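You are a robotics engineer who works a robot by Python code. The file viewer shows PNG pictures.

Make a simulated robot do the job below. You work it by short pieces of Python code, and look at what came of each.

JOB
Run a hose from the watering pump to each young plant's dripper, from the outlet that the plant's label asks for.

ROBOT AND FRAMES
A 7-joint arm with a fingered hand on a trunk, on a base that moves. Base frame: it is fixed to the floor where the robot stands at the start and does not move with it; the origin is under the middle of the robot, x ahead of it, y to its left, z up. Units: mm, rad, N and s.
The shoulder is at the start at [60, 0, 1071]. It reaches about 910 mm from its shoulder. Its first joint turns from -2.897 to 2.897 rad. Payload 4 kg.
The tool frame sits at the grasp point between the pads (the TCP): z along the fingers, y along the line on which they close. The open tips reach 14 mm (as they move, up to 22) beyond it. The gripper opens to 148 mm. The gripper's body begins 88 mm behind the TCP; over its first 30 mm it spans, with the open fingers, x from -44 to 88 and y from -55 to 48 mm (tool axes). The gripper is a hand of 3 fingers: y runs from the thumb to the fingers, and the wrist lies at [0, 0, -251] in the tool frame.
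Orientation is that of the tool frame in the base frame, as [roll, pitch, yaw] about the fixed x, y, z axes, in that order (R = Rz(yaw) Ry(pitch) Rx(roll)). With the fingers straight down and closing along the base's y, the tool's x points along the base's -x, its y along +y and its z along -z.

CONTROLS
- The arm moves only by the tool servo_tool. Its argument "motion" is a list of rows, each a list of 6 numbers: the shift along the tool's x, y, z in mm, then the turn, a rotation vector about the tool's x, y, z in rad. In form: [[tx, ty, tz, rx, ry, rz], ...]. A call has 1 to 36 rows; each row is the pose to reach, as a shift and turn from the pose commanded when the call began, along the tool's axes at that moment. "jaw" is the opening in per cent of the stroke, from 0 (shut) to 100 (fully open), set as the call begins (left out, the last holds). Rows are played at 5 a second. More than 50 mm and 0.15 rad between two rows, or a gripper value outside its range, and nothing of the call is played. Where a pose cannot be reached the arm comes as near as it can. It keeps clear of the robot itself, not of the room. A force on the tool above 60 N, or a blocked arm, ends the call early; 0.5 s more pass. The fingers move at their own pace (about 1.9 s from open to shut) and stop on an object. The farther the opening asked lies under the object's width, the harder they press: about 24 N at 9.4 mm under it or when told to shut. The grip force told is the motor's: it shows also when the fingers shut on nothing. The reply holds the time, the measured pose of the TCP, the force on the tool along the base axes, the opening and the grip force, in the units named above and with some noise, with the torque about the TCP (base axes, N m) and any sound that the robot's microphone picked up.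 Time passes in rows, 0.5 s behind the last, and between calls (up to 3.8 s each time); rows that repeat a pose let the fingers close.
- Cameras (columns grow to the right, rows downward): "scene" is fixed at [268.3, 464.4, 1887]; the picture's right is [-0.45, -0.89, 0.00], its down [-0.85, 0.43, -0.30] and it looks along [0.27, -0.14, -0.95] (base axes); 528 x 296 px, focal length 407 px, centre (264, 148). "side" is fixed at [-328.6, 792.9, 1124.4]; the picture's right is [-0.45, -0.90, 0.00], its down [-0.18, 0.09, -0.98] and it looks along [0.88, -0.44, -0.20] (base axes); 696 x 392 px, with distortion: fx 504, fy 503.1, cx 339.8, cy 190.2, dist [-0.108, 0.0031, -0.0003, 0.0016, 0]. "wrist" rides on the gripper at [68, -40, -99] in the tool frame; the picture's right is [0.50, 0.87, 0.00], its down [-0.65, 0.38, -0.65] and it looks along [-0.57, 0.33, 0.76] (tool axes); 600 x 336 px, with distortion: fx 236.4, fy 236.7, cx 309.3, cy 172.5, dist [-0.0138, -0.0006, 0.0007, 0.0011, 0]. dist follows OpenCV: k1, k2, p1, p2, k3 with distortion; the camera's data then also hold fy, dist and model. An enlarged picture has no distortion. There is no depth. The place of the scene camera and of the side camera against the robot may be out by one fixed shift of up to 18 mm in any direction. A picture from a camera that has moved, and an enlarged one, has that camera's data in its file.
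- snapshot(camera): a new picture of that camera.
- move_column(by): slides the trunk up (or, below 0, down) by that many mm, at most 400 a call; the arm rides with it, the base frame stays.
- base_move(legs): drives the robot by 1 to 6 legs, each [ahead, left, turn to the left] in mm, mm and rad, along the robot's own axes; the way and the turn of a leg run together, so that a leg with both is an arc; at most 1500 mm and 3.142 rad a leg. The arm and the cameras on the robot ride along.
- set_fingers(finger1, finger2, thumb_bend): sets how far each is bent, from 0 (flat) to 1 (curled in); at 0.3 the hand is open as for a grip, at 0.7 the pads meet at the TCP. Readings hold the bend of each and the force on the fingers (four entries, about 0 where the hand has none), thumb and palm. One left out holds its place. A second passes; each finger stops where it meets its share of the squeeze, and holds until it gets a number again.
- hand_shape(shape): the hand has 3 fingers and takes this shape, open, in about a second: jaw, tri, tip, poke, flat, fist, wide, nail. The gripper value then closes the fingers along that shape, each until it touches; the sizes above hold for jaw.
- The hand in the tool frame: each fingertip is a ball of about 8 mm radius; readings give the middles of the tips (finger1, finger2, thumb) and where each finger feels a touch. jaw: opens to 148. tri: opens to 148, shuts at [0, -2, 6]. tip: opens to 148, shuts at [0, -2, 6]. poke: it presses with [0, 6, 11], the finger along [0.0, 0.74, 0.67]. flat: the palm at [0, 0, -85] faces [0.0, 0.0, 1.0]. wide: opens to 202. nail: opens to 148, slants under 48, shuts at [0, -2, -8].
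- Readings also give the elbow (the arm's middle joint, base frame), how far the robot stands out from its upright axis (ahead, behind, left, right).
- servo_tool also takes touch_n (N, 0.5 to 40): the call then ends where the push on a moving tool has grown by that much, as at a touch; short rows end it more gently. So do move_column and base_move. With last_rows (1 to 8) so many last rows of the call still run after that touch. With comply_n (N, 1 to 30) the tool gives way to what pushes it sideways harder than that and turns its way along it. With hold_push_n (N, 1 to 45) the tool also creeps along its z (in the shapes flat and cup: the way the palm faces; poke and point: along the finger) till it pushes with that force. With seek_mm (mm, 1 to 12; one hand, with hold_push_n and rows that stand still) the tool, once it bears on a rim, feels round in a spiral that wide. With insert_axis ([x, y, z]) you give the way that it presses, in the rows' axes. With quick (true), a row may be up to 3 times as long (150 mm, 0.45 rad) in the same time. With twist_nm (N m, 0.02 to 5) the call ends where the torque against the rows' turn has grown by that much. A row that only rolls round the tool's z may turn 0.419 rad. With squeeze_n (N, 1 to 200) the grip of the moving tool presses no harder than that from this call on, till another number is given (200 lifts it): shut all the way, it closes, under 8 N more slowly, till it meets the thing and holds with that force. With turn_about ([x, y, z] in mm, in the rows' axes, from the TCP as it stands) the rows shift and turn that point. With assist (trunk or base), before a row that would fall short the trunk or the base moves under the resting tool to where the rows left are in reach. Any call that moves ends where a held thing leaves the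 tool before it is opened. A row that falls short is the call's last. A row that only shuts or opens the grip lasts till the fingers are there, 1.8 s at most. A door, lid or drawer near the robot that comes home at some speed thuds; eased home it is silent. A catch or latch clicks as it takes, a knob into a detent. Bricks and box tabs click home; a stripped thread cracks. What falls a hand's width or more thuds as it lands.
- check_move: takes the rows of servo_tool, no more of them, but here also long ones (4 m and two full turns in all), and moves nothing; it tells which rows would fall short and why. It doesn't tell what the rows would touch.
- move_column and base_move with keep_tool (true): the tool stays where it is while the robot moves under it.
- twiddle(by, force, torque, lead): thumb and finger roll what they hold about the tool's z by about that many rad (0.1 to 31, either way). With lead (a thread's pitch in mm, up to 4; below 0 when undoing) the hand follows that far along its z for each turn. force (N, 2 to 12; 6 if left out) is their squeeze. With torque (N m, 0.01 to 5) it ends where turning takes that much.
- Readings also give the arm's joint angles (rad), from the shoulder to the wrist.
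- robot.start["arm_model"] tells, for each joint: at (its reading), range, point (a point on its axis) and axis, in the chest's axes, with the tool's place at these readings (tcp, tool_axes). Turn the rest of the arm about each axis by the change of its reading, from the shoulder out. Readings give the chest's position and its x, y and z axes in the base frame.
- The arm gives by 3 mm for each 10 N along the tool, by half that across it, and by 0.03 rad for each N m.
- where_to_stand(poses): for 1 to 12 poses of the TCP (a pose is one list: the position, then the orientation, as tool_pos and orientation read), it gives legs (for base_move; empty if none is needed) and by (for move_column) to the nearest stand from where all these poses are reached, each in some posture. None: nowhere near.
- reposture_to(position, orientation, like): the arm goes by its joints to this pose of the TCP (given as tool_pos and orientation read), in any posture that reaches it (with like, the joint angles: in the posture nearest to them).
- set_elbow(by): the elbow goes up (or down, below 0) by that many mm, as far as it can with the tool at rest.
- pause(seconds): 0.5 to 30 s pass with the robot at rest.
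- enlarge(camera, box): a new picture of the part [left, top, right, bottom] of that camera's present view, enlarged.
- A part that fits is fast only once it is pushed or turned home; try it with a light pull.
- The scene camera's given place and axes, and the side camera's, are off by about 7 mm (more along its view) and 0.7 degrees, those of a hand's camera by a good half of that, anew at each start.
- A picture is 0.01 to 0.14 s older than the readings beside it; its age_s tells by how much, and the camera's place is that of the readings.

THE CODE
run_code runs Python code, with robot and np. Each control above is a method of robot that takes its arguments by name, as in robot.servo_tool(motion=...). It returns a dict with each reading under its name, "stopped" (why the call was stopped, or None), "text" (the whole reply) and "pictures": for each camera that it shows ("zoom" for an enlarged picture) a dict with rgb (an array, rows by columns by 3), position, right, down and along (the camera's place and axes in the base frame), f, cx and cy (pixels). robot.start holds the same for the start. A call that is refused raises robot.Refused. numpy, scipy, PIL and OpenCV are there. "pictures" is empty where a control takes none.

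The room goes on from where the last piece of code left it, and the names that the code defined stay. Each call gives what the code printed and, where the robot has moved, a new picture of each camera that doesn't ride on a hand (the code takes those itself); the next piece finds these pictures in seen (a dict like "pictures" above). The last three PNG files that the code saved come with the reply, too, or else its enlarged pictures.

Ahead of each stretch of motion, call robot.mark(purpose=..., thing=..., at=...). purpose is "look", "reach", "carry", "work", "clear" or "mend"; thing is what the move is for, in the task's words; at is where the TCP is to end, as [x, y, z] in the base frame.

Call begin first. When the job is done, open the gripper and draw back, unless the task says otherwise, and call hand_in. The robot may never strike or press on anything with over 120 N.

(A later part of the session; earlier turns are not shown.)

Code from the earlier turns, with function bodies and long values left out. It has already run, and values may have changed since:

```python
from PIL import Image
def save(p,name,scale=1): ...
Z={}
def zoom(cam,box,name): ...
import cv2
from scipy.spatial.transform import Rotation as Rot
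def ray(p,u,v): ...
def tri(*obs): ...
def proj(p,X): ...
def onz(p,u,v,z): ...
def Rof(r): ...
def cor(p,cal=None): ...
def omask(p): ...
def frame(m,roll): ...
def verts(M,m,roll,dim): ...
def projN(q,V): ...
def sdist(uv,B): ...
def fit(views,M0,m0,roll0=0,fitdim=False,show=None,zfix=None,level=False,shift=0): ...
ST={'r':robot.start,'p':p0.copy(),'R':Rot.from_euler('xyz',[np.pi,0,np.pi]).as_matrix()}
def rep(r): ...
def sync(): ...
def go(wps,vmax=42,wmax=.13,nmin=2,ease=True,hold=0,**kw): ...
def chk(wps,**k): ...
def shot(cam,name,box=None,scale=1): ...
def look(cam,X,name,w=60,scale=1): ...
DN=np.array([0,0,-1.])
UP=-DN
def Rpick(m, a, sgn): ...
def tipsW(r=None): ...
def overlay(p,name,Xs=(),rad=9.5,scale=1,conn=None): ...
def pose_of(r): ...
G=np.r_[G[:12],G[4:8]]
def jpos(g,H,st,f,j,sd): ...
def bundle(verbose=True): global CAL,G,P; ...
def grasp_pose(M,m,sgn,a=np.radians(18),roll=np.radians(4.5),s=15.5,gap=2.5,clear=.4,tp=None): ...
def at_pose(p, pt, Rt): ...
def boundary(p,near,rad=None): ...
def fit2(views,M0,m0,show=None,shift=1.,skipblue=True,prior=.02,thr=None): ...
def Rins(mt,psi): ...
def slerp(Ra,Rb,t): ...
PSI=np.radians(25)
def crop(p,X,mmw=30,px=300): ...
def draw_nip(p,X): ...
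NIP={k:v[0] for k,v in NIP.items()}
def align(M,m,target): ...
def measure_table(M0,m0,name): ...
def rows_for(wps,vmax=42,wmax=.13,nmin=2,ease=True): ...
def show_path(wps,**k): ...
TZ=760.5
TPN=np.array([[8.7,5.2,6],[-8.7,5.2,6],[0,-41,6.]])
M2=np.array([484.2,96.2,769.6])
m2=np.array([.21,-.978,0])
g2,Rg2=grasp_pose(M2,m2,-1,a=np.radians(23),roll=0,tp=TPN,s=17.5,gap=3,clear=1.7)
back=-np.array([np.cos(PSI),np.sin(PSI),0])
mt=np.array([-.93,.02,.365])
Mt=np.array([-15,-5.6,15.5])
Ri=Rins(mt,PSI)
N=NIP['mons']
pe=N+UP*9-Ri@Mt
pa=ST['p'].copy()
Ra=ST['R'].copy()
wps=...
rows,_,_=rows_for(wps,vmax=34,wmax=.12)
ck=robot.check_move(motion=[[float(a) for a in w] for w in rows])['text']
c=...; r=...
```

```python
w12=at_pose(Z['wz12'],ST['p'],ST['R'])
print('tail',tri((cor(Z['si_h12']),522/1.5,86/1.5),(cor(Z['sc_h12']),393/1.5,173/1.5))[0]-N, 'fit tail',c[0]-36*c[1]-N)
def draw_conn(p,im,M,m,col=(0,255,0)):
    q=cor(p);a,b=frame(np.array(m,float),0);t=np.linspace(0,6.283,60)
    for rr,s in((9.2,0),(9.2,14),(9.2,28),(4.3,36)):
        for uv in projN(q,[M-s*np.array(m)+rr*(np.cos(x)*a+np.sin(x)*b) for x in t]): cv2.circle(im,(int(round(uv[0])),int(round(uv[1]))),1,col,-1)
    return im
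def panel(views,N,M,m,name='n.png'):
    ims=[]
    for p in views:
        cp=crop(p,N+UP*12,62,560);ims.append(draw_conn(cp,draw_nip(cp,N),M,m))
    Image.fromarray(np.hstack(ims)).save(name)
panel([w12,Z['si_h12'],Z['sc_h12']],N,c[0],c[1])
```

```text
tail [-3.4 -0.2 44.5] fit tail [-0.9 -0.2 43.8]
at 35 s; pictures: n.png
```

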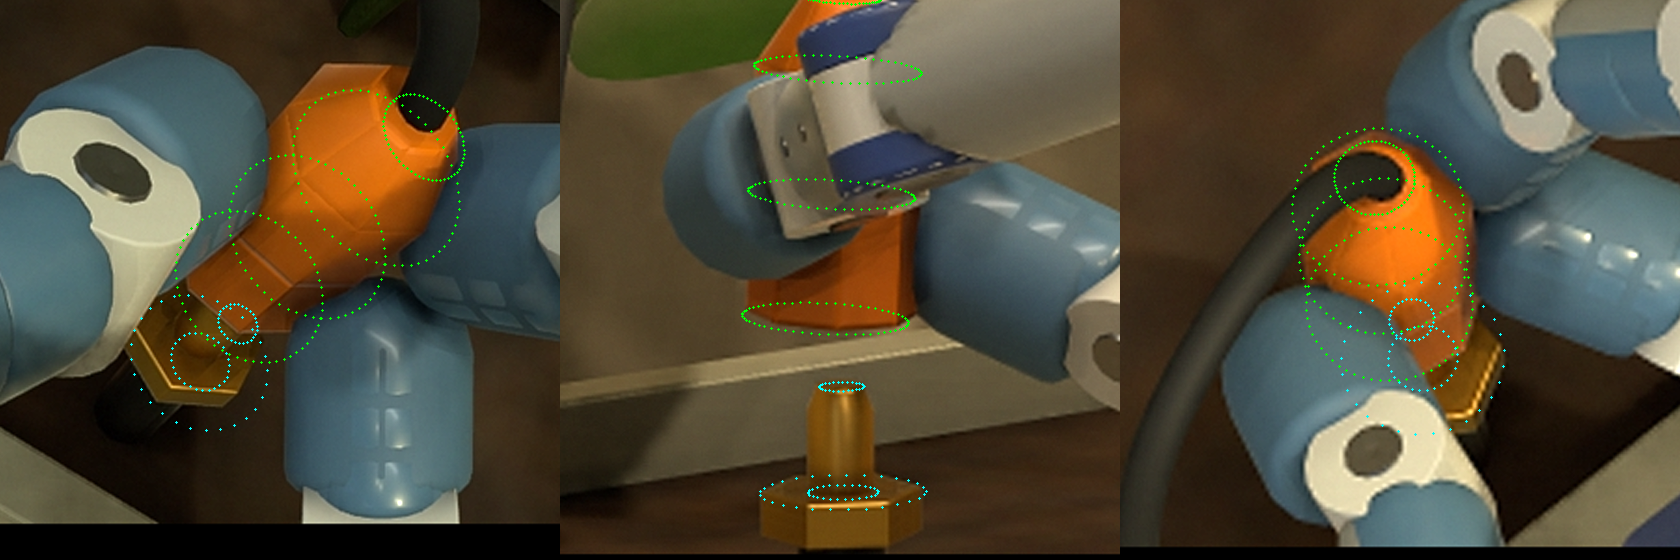

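```python
pn,Rn,Mt=align(N+[-1.0,1.6,8.0],[.02,.053,-1],N+UP*2)
r=go([(pn,Rn)],vmax=4,wmax=.04,hold=0)
shot('wrist','wz13',[250,90,370,205],0);look('side',N+UP*15,'si_h13',60,0);look('scene',N+UP*15,'sc_h13',44,0)
V=[at_pose(Z['wz13'],ST['p'],ST['R']),Z['si_h13'],Z['sc_h13']]
c=fit2(V,N+UP*2,DN,shift=.4);print(c[0]-N);panel(V,N,N+UP*2,DN)
```

```text
t 35.8 stopped None pos [654.4, 386.0, 925.3] F [-1.6, 0.4, -0.3] T [-0.03, 0.0, 0.02] open 14.6 grip 17.7 
 bend [0.69, 0.68, 0.66] tips [[7.1, 7.8, 5.7], [-10.2, 7.1, 6.0], [0.0, -20.8, 7.5]] ff [9.9, 7.5, 0.1, 0.0, 17.7, 0.0] 
 q [-0.265, 0.895, 0.524, 1.726, 0.499, -0.717, 0.852] elbow [328.3, 92.8, 1253.6]
 >> touch: [[8.0, 2.3, 6.4], [-10.4, 2.4, 14.2], [0.2, -15.6, 9.5]]
 >> joints allow a turn about the tool's z of: [3.491, -6.283]
 rows 2 err [-1.1  1.1  0.6] mrad [-0.3  1.2  3. ]
mouth [660.8 394.8 902.9] axis [-0.003, 0.004, -1.0] roll 28 cost 6.33 shifts [-0.  -2.6  0.  -1.1  0.3  0.3]
 in tool: mouth [-16.2  -7.3  16.9] axis [-0.916, -0.025, 0.401]
[1.1 0.3 1.4]
at 36 s; pictures: scene, side, n.png
```

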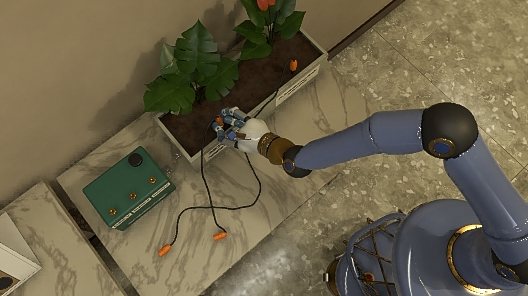

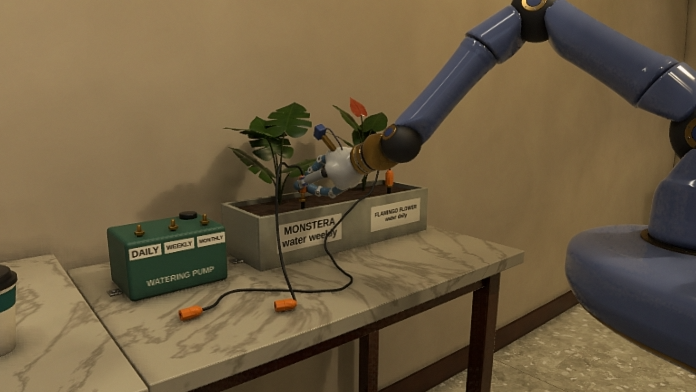

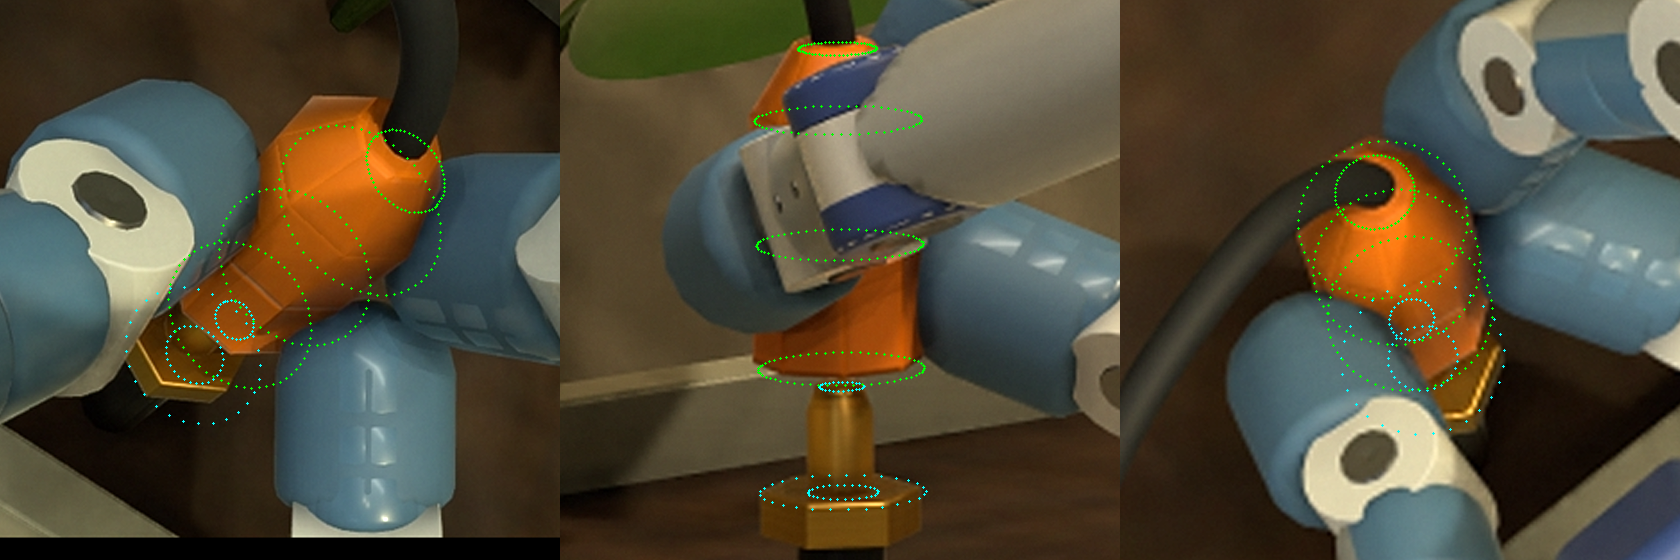

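```python
pa=ST['p'].copy();Ra=ST['R'].copy();d=np.array([-.4,-.2,0])
robot.mark(purpose='work',thing='short hose onto the monstera dripper',at=(pa+d-UP*15).tolist())
r=go([(pa+d-UP*2,Ra),(pa+d-UP*23,Ra)],vmax=2.2,ease=False,touch_n=20)
print(np.array(r['tool_pos'])-pa)
shot('wrist','wz14',[250,90,370,205],1);look('side',N+UP*5,'si_h14',60,1.5)
```

```text
t 38.4 stopped None pos [654.5, 384.9, 908.9] F [-0.1, 1.2, 14.7] T [0.21, -0.05, -0.01] open 14.7 grip 19.5 
 bend [0.68, 0.69, 0.66] tips [[9.1, 7.0, 6.1], [-7.5, 7.5, 5.3], [0.0, -20.8, 7.5]] ff [10.5, 8.8, 0.0, 0.0, 19.1, 0.1] 
 q [-0.264, 0.942, 0.525, 1.719, 0.452, -0.757, 0.88] elbow [336.3, 93.3, 1242.3]
 >> touch: [[9.3, 2.6, 6.8], [-7.6, 2.2, 13.7], [1.3, -16.2, 9.1]]
 >> joints allow a turn about the tool's z of: [3.491, -6.283]
 >> heard: snap
 rows 11 err [-0.6  0.2  7.2] mrad [ 7.5 -7.2  3.4]
[ -1.    0.  -15.8]
at 38 s; pictures: scene, side, wz14.png, si_h14.png
```

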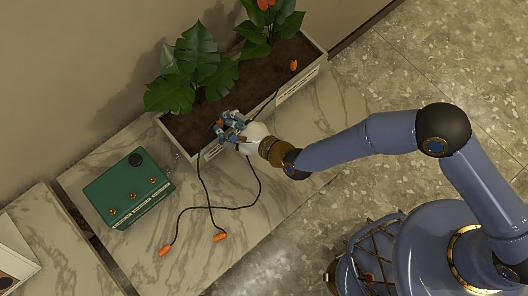

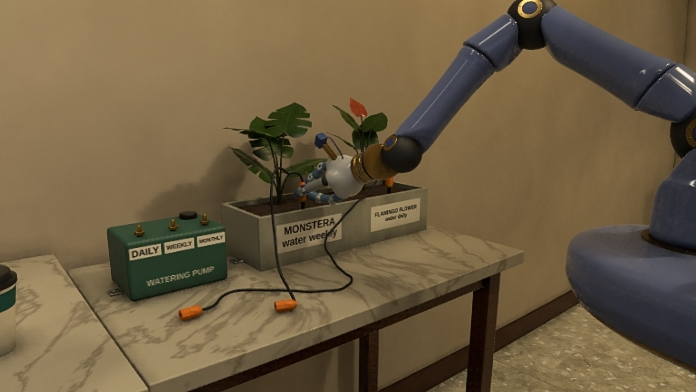

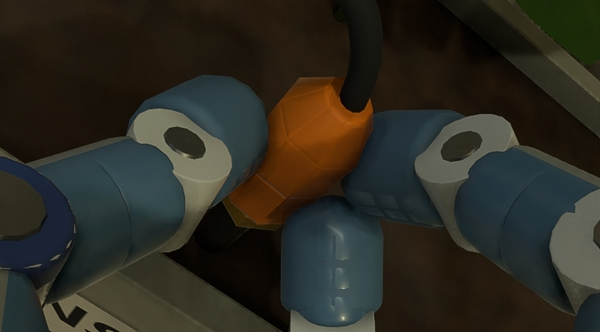

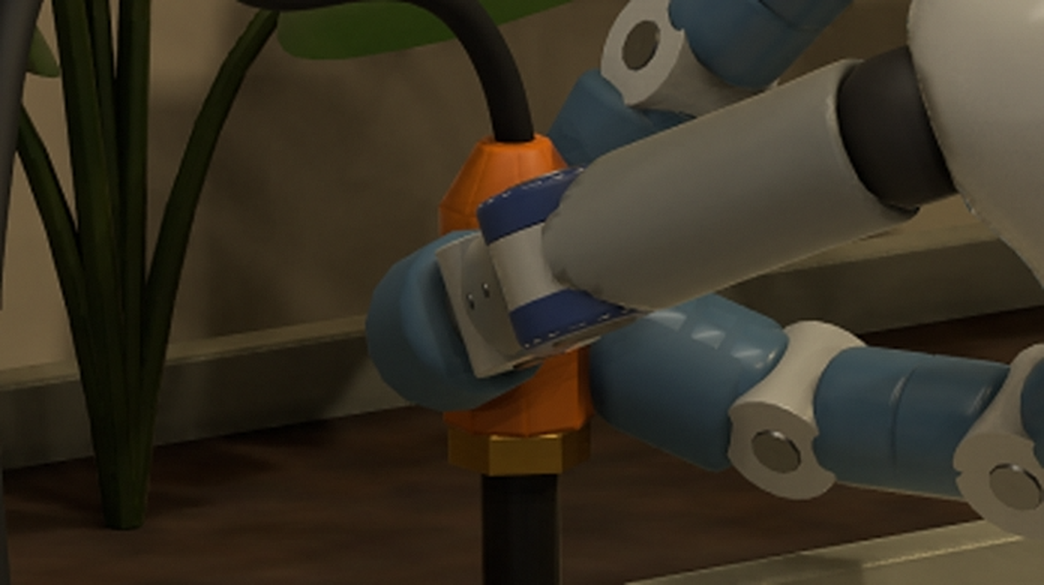

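```python
r=go([(ST['p']+UP*11,Ra)],vmax=4)
if r['contact_force'][2]<-2:
    robot.mark(purpose='clear',thing='short hose on the monstera dripper',at=[620,365,925])
    r=robot.set_fingers(thumb_bend=.52);rep(r)
shot('side','si_o1',[160,160,380,330],1.5);shot('scene','sc_o1',[130,130,280,270],2);look('side',N+UP*5,'si_h15',60,1)
```

```text
t 39.3 stopped None pos [653.8, 386.8, 910.5] F [-0.5, -1.5, -3.9] T [-0.08, 0.05, 0.02] open 14.2 grip 19.1 
 bend [0.69, 0.68, 0.66] tips [[7.4, 7.2, 5.4], [-8.4, 6.3, 6.3], [0.0, -20.8, 7.5]] ff [10.6, 8.7, 0.0, 0.1, 18.6, 0.0] 
 q [-0.267, 0.927, 0.522, 1.721, 0.478, -0.735, 0.864] elbow [332.0, 93.3, 1246.0]
 >> touch: [[8.2, 1.7, 6.9], [-10.1, 1.7, 14.1], [-0.3, -16.5, 8.8]]
 >> joints allow a turn about the tool's z of: [3.491, -6.283]
 rows 3 err [-1.3  2.1 -2.2] mrad [-1.3  4.   3. ]
t 40.5 stopped None pos [655.5, 384.6, 912.6] F [-0.2, -2.4, 0.1] T [-0.01, 0.03, -0.01] open 38.7 grip 1.3 
 bend [0.69, 0.7, 0.5] tips [[9.3, 5.1, 5.9], [-6.5, 5.1, 5.1], [-0.3, -47.8, 7.2]] ff [1.1, 1.0, 0.1, 0.0, 0.0, 0.0] 
 q [-0.265, 0.925, 0.52, 1.719, 0.478, -0.737, 0.864] elbow [334.2, 93.1, 1248.0]
 >> mean force: [0.41, -4.12, -3.13]
 >> touch: [[7.8, -0.4, 7.1], [-7.5, -0.2, 12.8], -]
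at 41 s; pictures: scene, side, si_o1.png, sc_o1.png, si_h15.png
```

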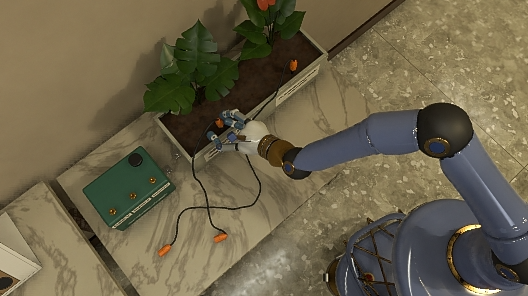

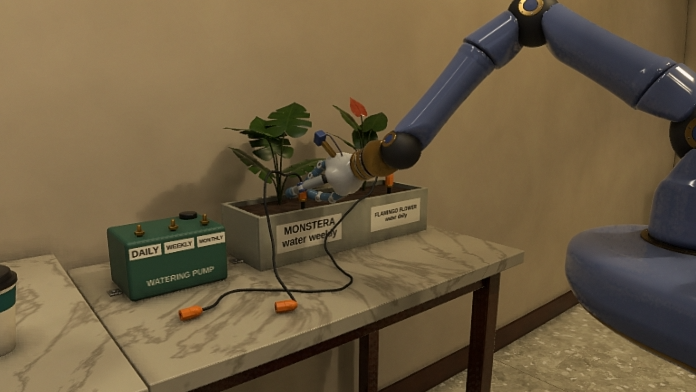

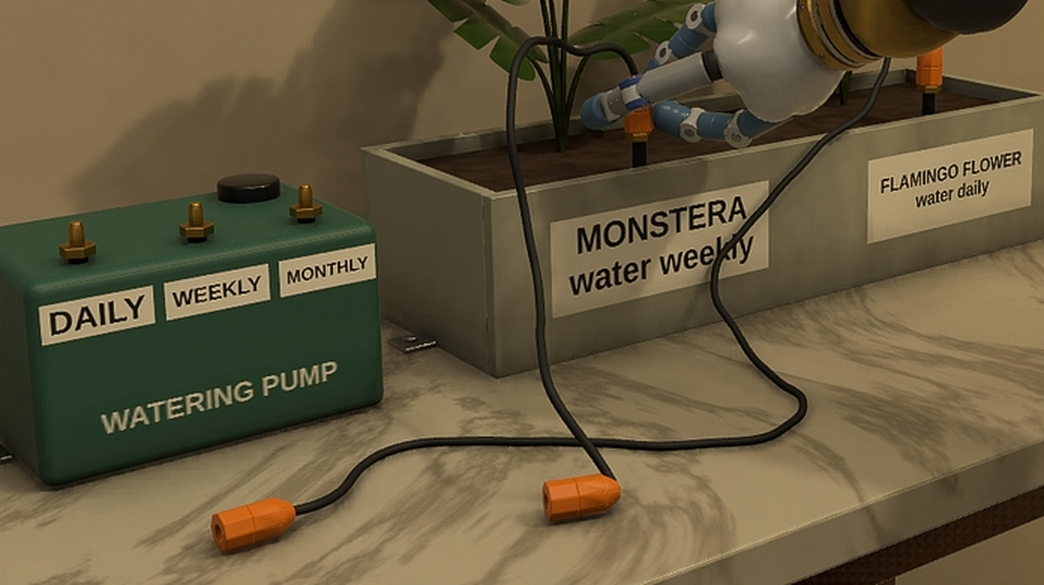

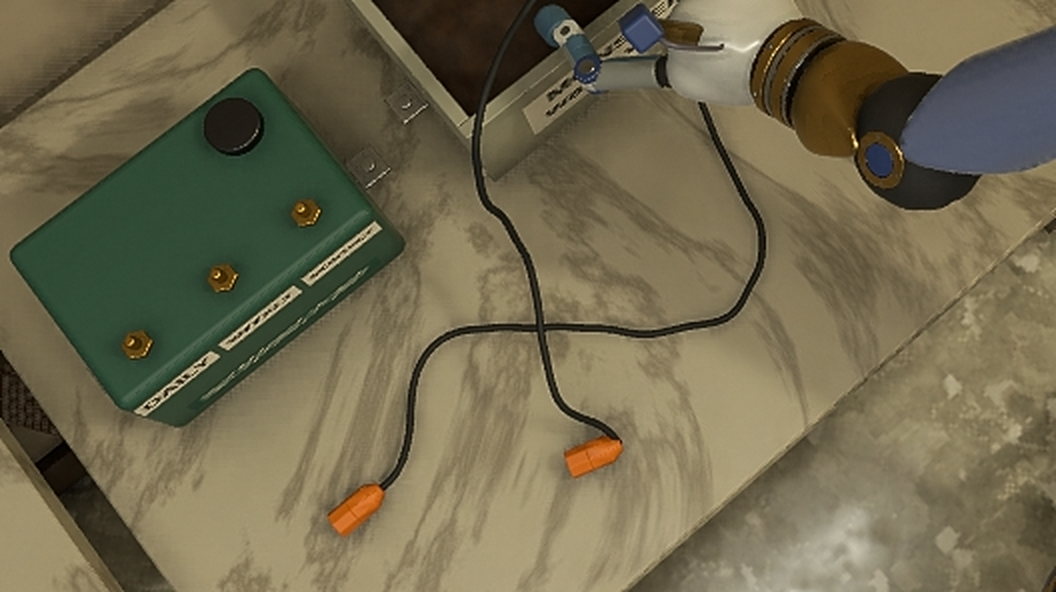

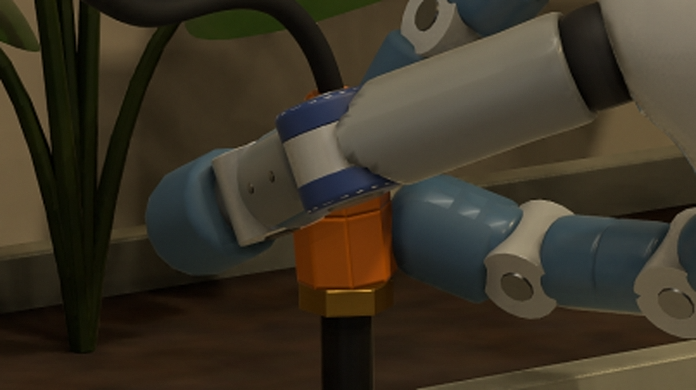

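```python
Mg=onz(cor(Z['sc_o1']),569/2,465/2,769.6);Tg=onz(cor(Z['sc_o1']),620/2,446/2,769.6);print(Mg,Tg)
mg=(Mg-Tg)/np.linalg.norm(Mg-Tg)
c3=measure_table(Mg,mg,'SL2')
look('side',Tg+[15,10,10],'si_o2',90,1.5);look('scene',Tg+[20,10,0],'sc_o2',70,2)
```

```text
[410.7 545.7 769.6] [406.3 511.3 769.6]
mouth [410.7 546.1 769.8] axis [0.089, 0.996, 0.003] roll 2 cost 0.61 shifts [ 0. -0. -0.  0.]
 in tool: mouth [-188.7 -251.2  -86.6] axis [0.218, -0.869, 0.445]
at 41 s; pictures: f1.png, si_o2.png, sc_o2.png
```

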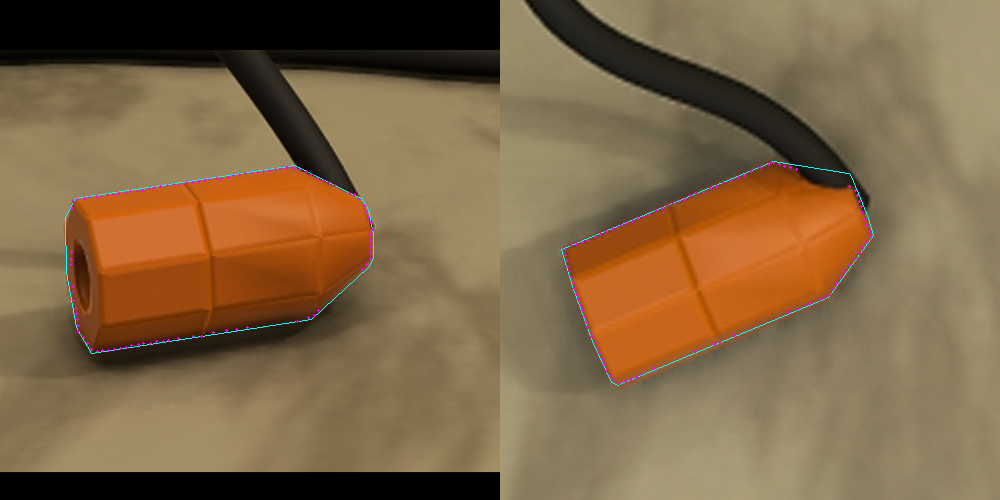

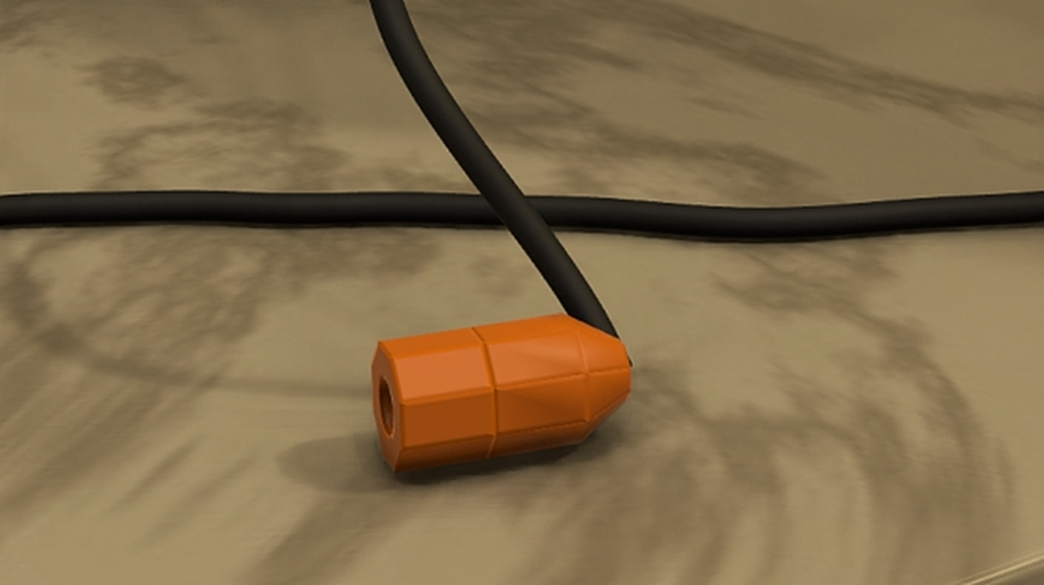

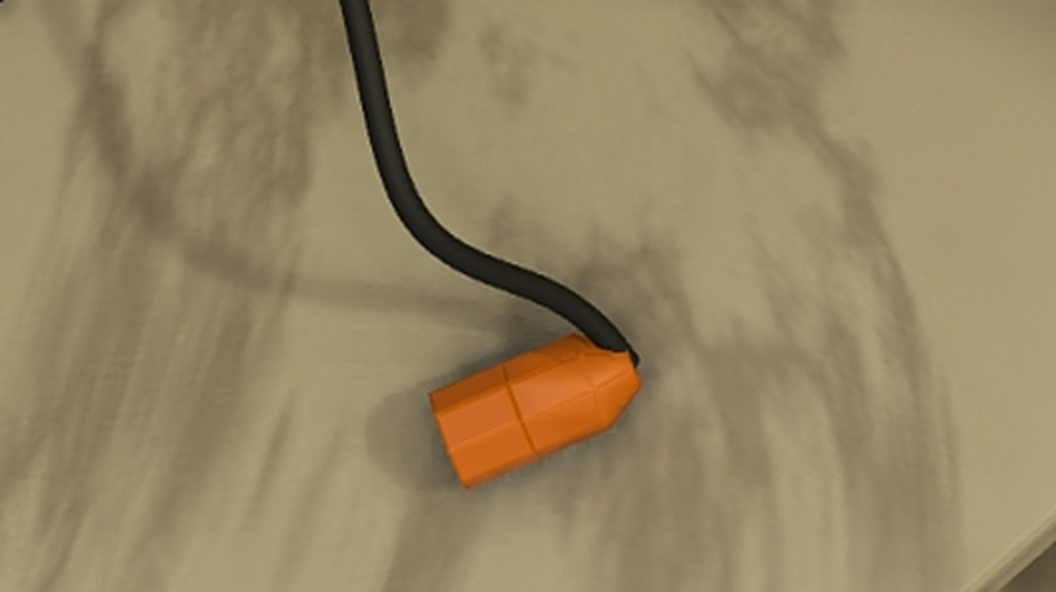

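```python
M3,m3=c3[0],c3[1]
g3,Rg3=grasp_pose(M3,m3,+1,a=np.radians(23),roll=0,tp=TPN,s=17,gap=2,clear=1.7);print(g3,g3+TPN@Rg3.T)
hov3=g3+m3*16+UP*60;pre=hov3-np.array([0,240,0])
pa=ST['p'].copy();Ra=ST['R'].copy();ty=Ra[:,1]
wps=[(pa+ty*5+back*3,Ra,5),(pa+back*32+ty*9+UP*10,Ra,16),(np.array([545,345,918]),slerp(Ra,Rg3,.35)),(pre+np.array([35,10,35]),slerp(Ra,Rg3,.85)),(pre,Rg3)]
print(Rot.from_matrix(Ra.T@Rg3).magnitude());chk(wps);show_path(wps)
print(robot.where_to_stand(poses=[list(NIP['daily']+[0,0,10])+list(Rot.from_matrix(Rins([.92,0,.39],np.radians(32))).as_euler('xyz'))]).get('text'))
```

```text
[422.7 525.6 779.1] [[428.8 535.4 777. ]
 [427.4 519.5 770.2]
 [382.1 531.6 773.6]]
1.268631029518881
14 every row is in reach
fingertips at the last pose, as now bent (base frame): [[434.0, 310.0, 835.0], [431.0, 293.0, 827.0], [377.0, 309.0, 833.0]]
[655.  382.5 912.7] [(-29, 894), (2, 965), (-32, 928), (-53, 1014), (-208, 1014)]
[653.  376.4 913.7] [(-32, 894), (-2, 966), (-35, 929), (-56, 1015), (-211, 1015)]
[639.6 367.4 920.7] [(-47, 902), (-17, 973), (-50, 936), (-71, 1022), (-226, 1022)]
[621.6 360.2 922.7] [(-65, 906), (-33, 976), (-71, 939), (-89, 1025), (-240, 1031)]
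[596.4 354.9 921.8] [(-88, 909), (-53, 977), (-101, 939), (-111, 1027), (-252, 1046)]
[568.3 350.1 920.1] [(-113, 913), (-76, 977), (-133, 938), (-135, 1028), (-265, 1061)]
[543.7 344.6 917.8] [(-133, 915), (-96, 975), (-161, 938), (-156, 1028), (-272, 1075)]
[524.6 338.2 913.6] [(-148, 916), (-111, 972), (-183, 936), (-172, 1026), (-271, 1086)]
[507.7 331.3 906.5] [(-160, 913), (-124, 964), (-202, 931), (-185, 1021), (-268, 1093)]
[491.5 324.1 896.6] [(-172, 907), (-137, 954), (-220, 924), (-198, 1012), (-262, 1096)]
[474.1 316.8 884.6] [(-184, 899), (-152, 941), (-238, 915), (-213, 1001), (-257, 1096)]
[453.8 309.8 870. ] [(-198, 888), (-170, 925), (-259, 904), (-230, 987), (-254, 1091)]
[434.4 304.3 850.4] [(-212, 871), (-188, 903), (-278, 888), (-247, 968), (-254, 1079)]
[424.2 301.5 839.2] [(-220, 861), (-198, 891), (-287, 878), (-256, 957), (-255, 1070)]
legs: [[75.0, 150.0, 0.0]]
by: 0.0
at 41 s; pictures: scene, side
```

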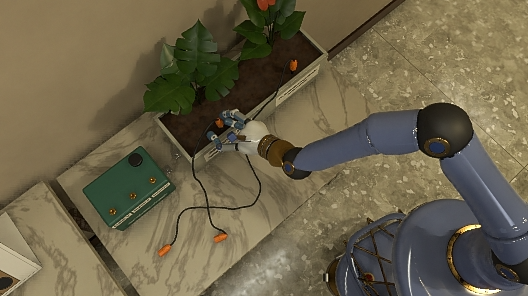

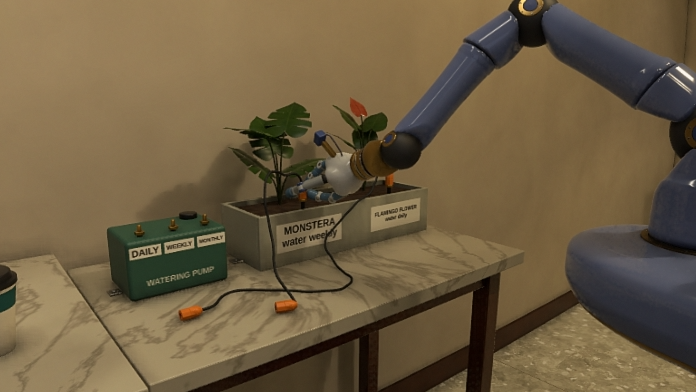

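```python
robot.mark(purpose='clear',thing='short hose on the monstera dripper',at=pre.tolist())
r=go(wps)
robot.mark(purpose='reach',thing='short hose, pump end',at=hov3.tolist())
b0=np.array(r['chest position']);r=robot.base_move(legs=[[0,240,0]]);rep(r)
print(r['robot x, y, heading'],r['chest position'],r['chest axes'],r['stands out'],Rot.from_matrix(Rof(r)@ST['R'].T).as_rotvec()*1e3)
shot('wrist','w16',scale=2);shot('side','si_o1',[160,160,380,330],1.5);shot('scene','sc_o1',[130,130,280,270],2)
```

```text
t 44.2 stopped None pos [423.2, 303.3, 838.5] F [0.2, 0.0, 0.6] T [-0.03, 0.01, 0.01] open 32.1 grip 0.0 
 bend [0.69, 0.7, 0.52] tips [[9.3, 5.1, 5.9], [-8.2, 3.7, 4.7], [0.0, -41.4, 5.8]] ff [0.0, 0.1, 0.1, 0.0, 0.0, 0.0] 
 q [-0.049, 0.663, 0.576, 2.035, -0.009, 0.3, 0.579] elbow [288.8, 30.3, 1313.9]
 >> joints allow a turn about the tool's z of: [3.316, -4.538]
 rows 14 err [-1.   1.8 -0.7] mrad [3.7 1.1 1.2]
t 46.2 stopped None pos [424.8, 544.1, 838.3] F [0.0, -0.3, -0.4] T [-0.02, 0.0, -0.02] open 32.1 grip 0.2 
 bend [0.69, 0.7, 0.52] tips [[9.3, 5.1, 5.9], [-8.2, 3.7, 4.7], [0.0, -41.4, 5.8]] ff [0.0, 0.1, 0.0, 0.0, 0.0, 0.0] 
 q [-0.051, 0.661, 0.574, 2.035, -0.009, 0.302, 0.581] elbow [292.5, 274.5, 1315.8]
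[4.2, 243.8, -0.004] [-0.2, 244.2, 1068.6] [[1.0, -0.0033, -0.0001], [0.0033, 1.0, -0.0008], [0.0001, 0.0008, 1.0]] [470.0, 285.0, 347.0, 297.0] [ 2.8  2.1 -2.4]
at 46 s; pictures: scene, side, w16.png, si_o1.png, sc_o1.png
```

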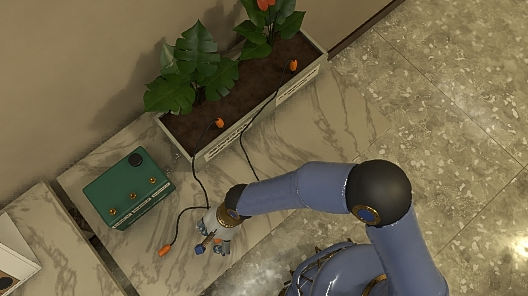

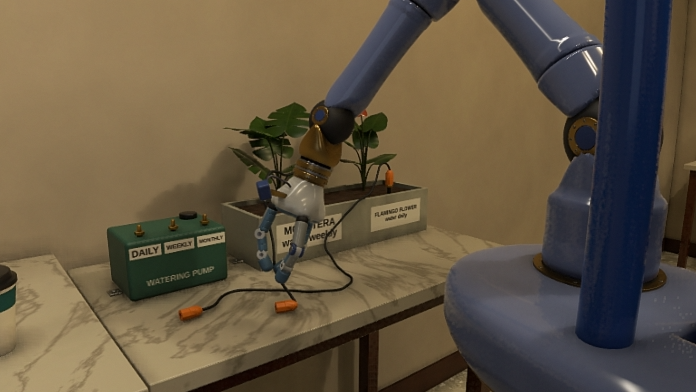

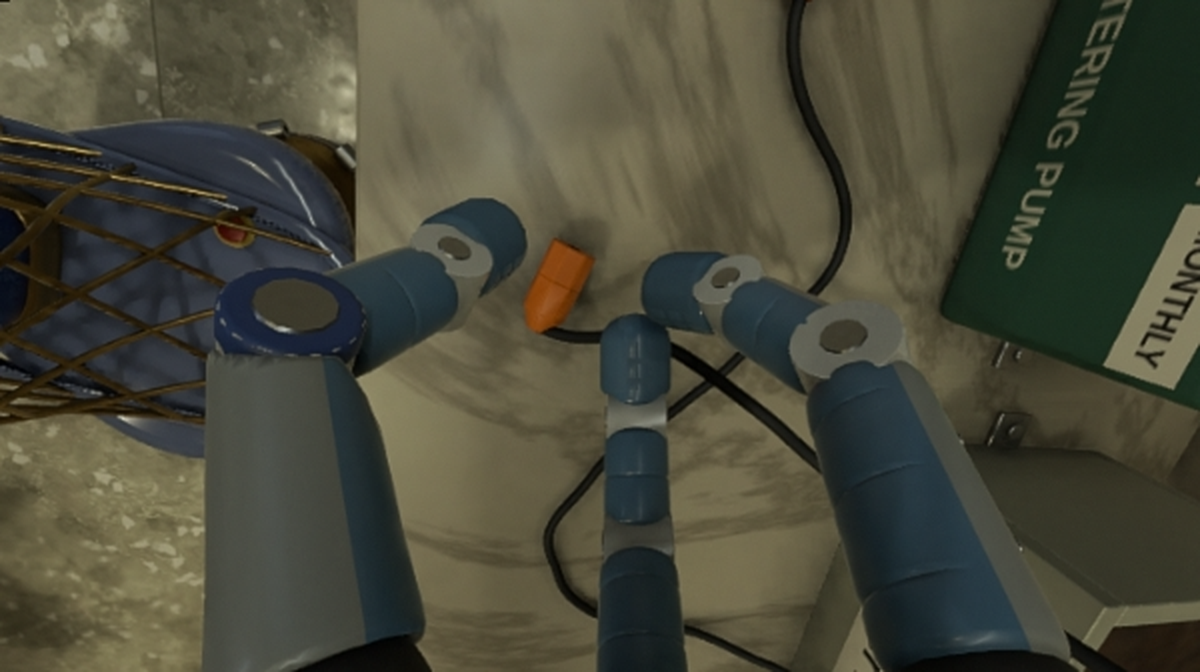

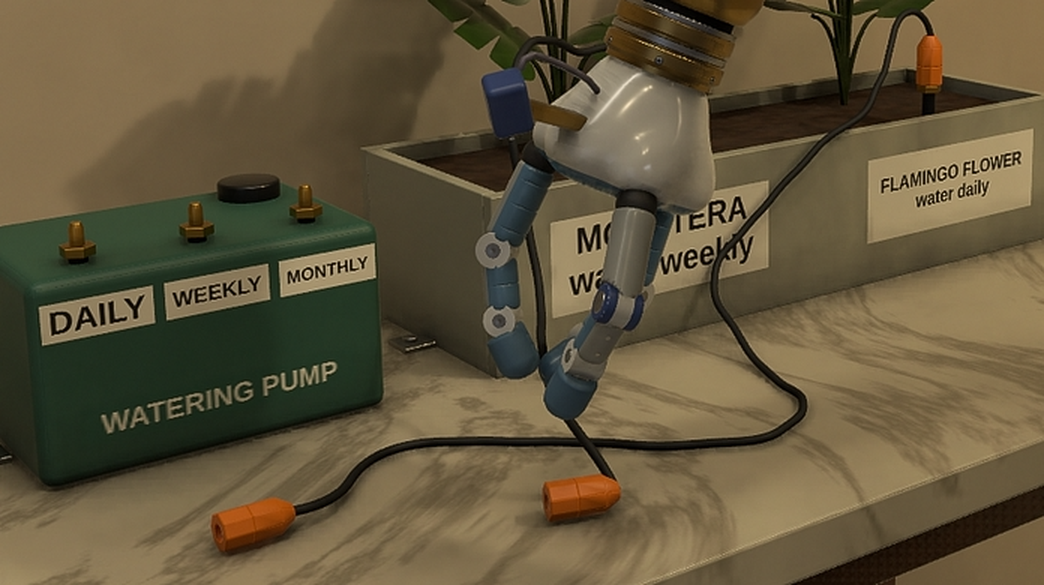

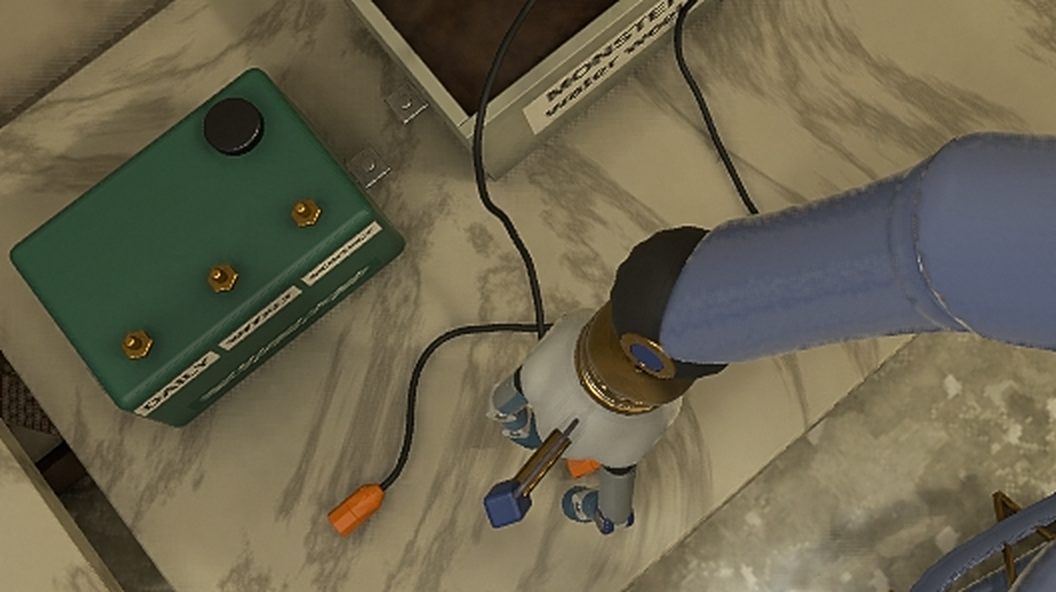

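```python
ST['p']=np.array([425.6,543.2,838.7]);ST['R']=Rot.from_rotvec([0,0,-.003]).as_matrix()@ST['R']
wz=shot('wrist','wz16',[235,95,335,195],0);w16=at_pose(wz,ST['p'],ST['R'])
c=fit2([w16,Z['si_SL2'],Z['sc_SL2']],M3,m3,show='f1.png',shift=3)
def curve3d(pa_,A_,pb_,B_):
    qa,qb=cor(pa_),cor(pb_);B_=np.array(B_,float);t=np.linspace(0,len(B_)-1,200);Bf=np.c_[np.interp(t,range(len(B_)),B_[:,0]),np.interp(t,range(len(B_)),B_[:,1])]
    out=[]
    for a in A_:
        cand=[tri((qa,*a),(qb,*b)) for b in Bf];out.append(min(cand,key=lambda c:c[1][0]))
    return out
lv=Rg3[:,1]
for X,e in curve3d(Z['sc_o2'],np.array([(590,322),(545,288),(480,266),(425,232),(390,170),(370,90),(356,5)])/2,Z['si_o2'],np.array([(612,345),(590,310),(555,255),(520,210),(480,165),(440,110),(410,60),(387,2)])/1.5):
    print(X,e,'s %.1f l %.1f h %.1f'%((M3-X)@m3,(X-M3)@lv,X[2]-TZ))
```

```text
mouth [412.8 546.1 766.9] axis [0.09, 0.996, 0.002] roll 1 cost 0.94 shifts [ 0.3 -2.7  0.7 -1.9  0.5  1.6]
 in tool: mouth [-26.5 -13.   66.7] axis [0.921, -0.002, 0.389]
[416.2 513.6 778.5] [0.0, 0.0] s 31.8 l 8.4 h 18.0
[424.2 517.9 787. ] [0.0, 0.0] s 26.9 l 15.9 h 26.5
[431.3 525.9 798.9] [0.0, 0.0] s 18.2 l 22.3 h 38.4
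[439.3 531.3 810.3] [0.0, 0.0] s 12.0 l 29.8 h 49.8
[450.8 531.4 815.8] [0.4, 0.4] s 10.9 l 41.2 h 55.3
[465.7 527.6 810. ] [1.7, 1.7] s 13.3 l 56.4 h 49.5
[481.4 523.  804. ] [2.4, 2.4] s 16.5 l 72.4 h 43.5
at 46 s; pictures: f1.png
```

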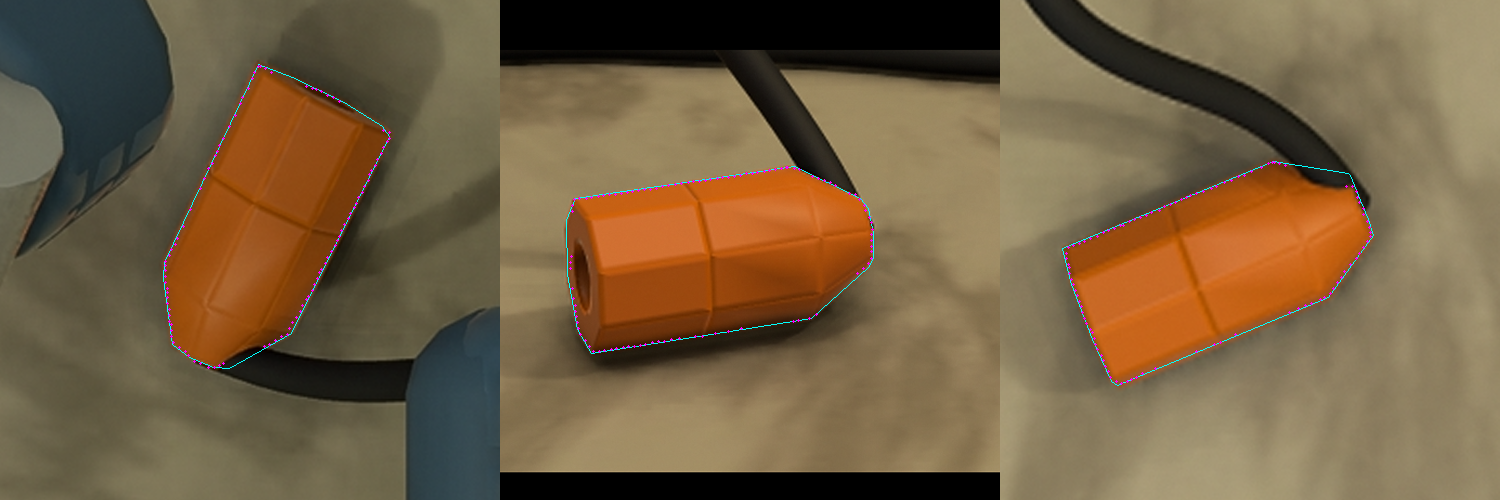

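```python
W16=at_pose(Z['w16'],ST['p'],ST['R'])
for X,e in curve3d(W16,np.array([(560,334),(598,337),(675,350),(710,373),(740,400),(815,465)])/2,Z['sc_o2'],np.array([(630,355),(590,322),(545,288),(480,266),(425,232),(390,170),(370,90),(356,5),(330,-150)])/2):
    print(X,e,'s %.1f l %.1f h %.1f'%((M3-X)@m3,(X-M3)@lv,X[2]-TZ))
overlay(W16,'o1.png',ST['p']+np.array(ST['r']['fingertips'])@ST['R'].T,rad=8,scale=2,conn=c3)
print('reported cam in cmd frame',ST['R'].T@(Z['w16']['position']-ST['p']),ST['R'].T@Z['w16']['along']*1e3,ST['R'].T@(wz['position']-ST['p']),ST['R'].T@wz['along']*1e3)
# joint discs of the open thumb (same bend as in w1) in the side camera
H=(ST['p'],ST['R']);p=look('side',ST['p'],'si_h16',90,0)
overlay(p,'o2.png',[jpos(G,H,1,2,2,1),jpos(G,H,1,2,3,1)],rad=3,scale=1.5,conn=c3)
```

```text
[418.7 514.6 769.1] [0.1, 0.1] s 30.6 l 10.8 h 8.6
[429.6 522.9 785.5] [0.1, 0.1] s 21.3 l 20.9 h 25.0
[452.3 532.4 804.4] [0.1, 0.1] s 9.7 l 42.6 h 43.9
[467.4 529.3 807.1] [0.0, 0.0] s 11.5 l 57.9 h 46.6
[479.1 525.2 813.8] [0.0, 0.0] s 14.6 l 70.0 h 53.3
[503.6 516.9 833.1] [0.7, 0.7] s 20.6 l 95.1 h 72.6
reported cam in cmd frame [  69.   -41.1 -100. ] [-564.8  323.9  758.9] [  69.   -41.1 -100. ] [-564.8  323.9  758.9]
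at 46 s; pictures: o1.png, o2.png
```

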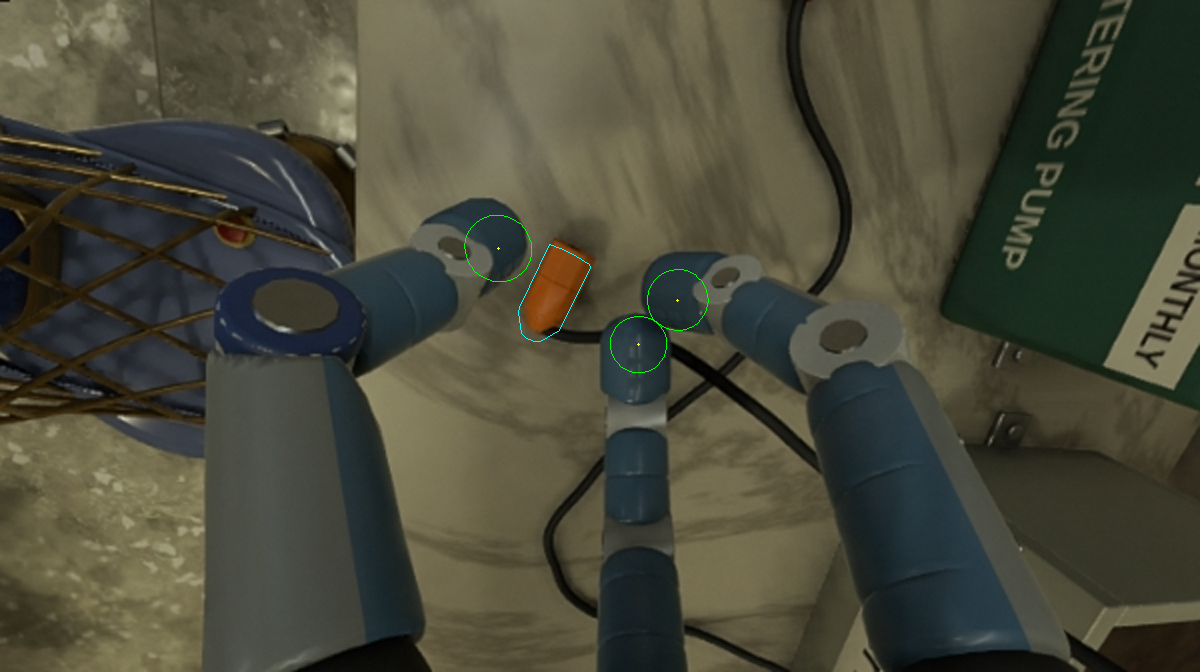

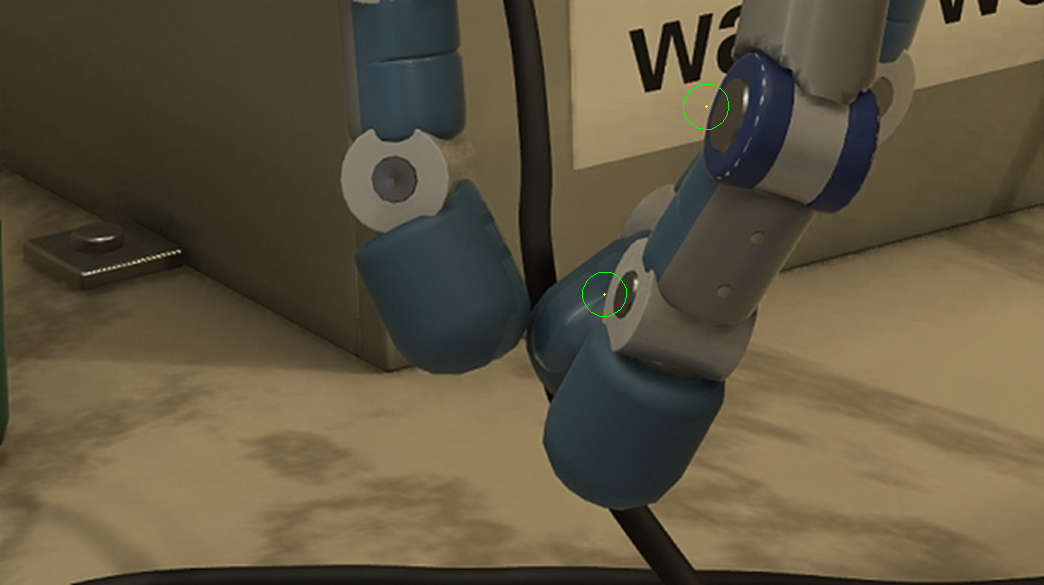

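```python
ST['p']=ST['p']+np.array([-.5,-2.9,-.3])
robot.mark(purpose='reach',thing='short hose, pump end',at=g3.tolist())
wps=[(g3+m3*32+UP*24,Rg3,20),(g3+m3*20+UP*3.5,Rg3,10),(g3+UP*.3,Rg3,7)]
r=go(wps)
shot('wrist','w17',scale=2);look('side',M3-16*m3+UP*15,'si_h17',100,1.5)
```

```text
t 48.5 stopped None pos [421.7, 527.9, 780.0] F [-0.1, -0.9, -0.8] T [0.02, -0.02, -0.01] open 32.1 grip 0.0 
 bend [0.69, 0.7, 0.52] tips [[9.3, 5.1, 5.9], [-8.2, 3.7, 4.7], [0.0, -41.4, 5.8]] ff [0.0, 0.0, 0.0, 0.0, 0.1, 0.0] 
 q [-0.056, 0.798, 0.52, 2.056, -0.051, 0.161, 0.539] elbow [325.4, 273.3, 1280.2]
 >> joints allow a turn about the tool's z of: [3.665, -4.538]
 rows 9 err [-1.   2.3  0.6] mrad [ 5.7  0.9 -3.8]
at 50 s; pictures: scene, side, w17.png, si_h17.png
```

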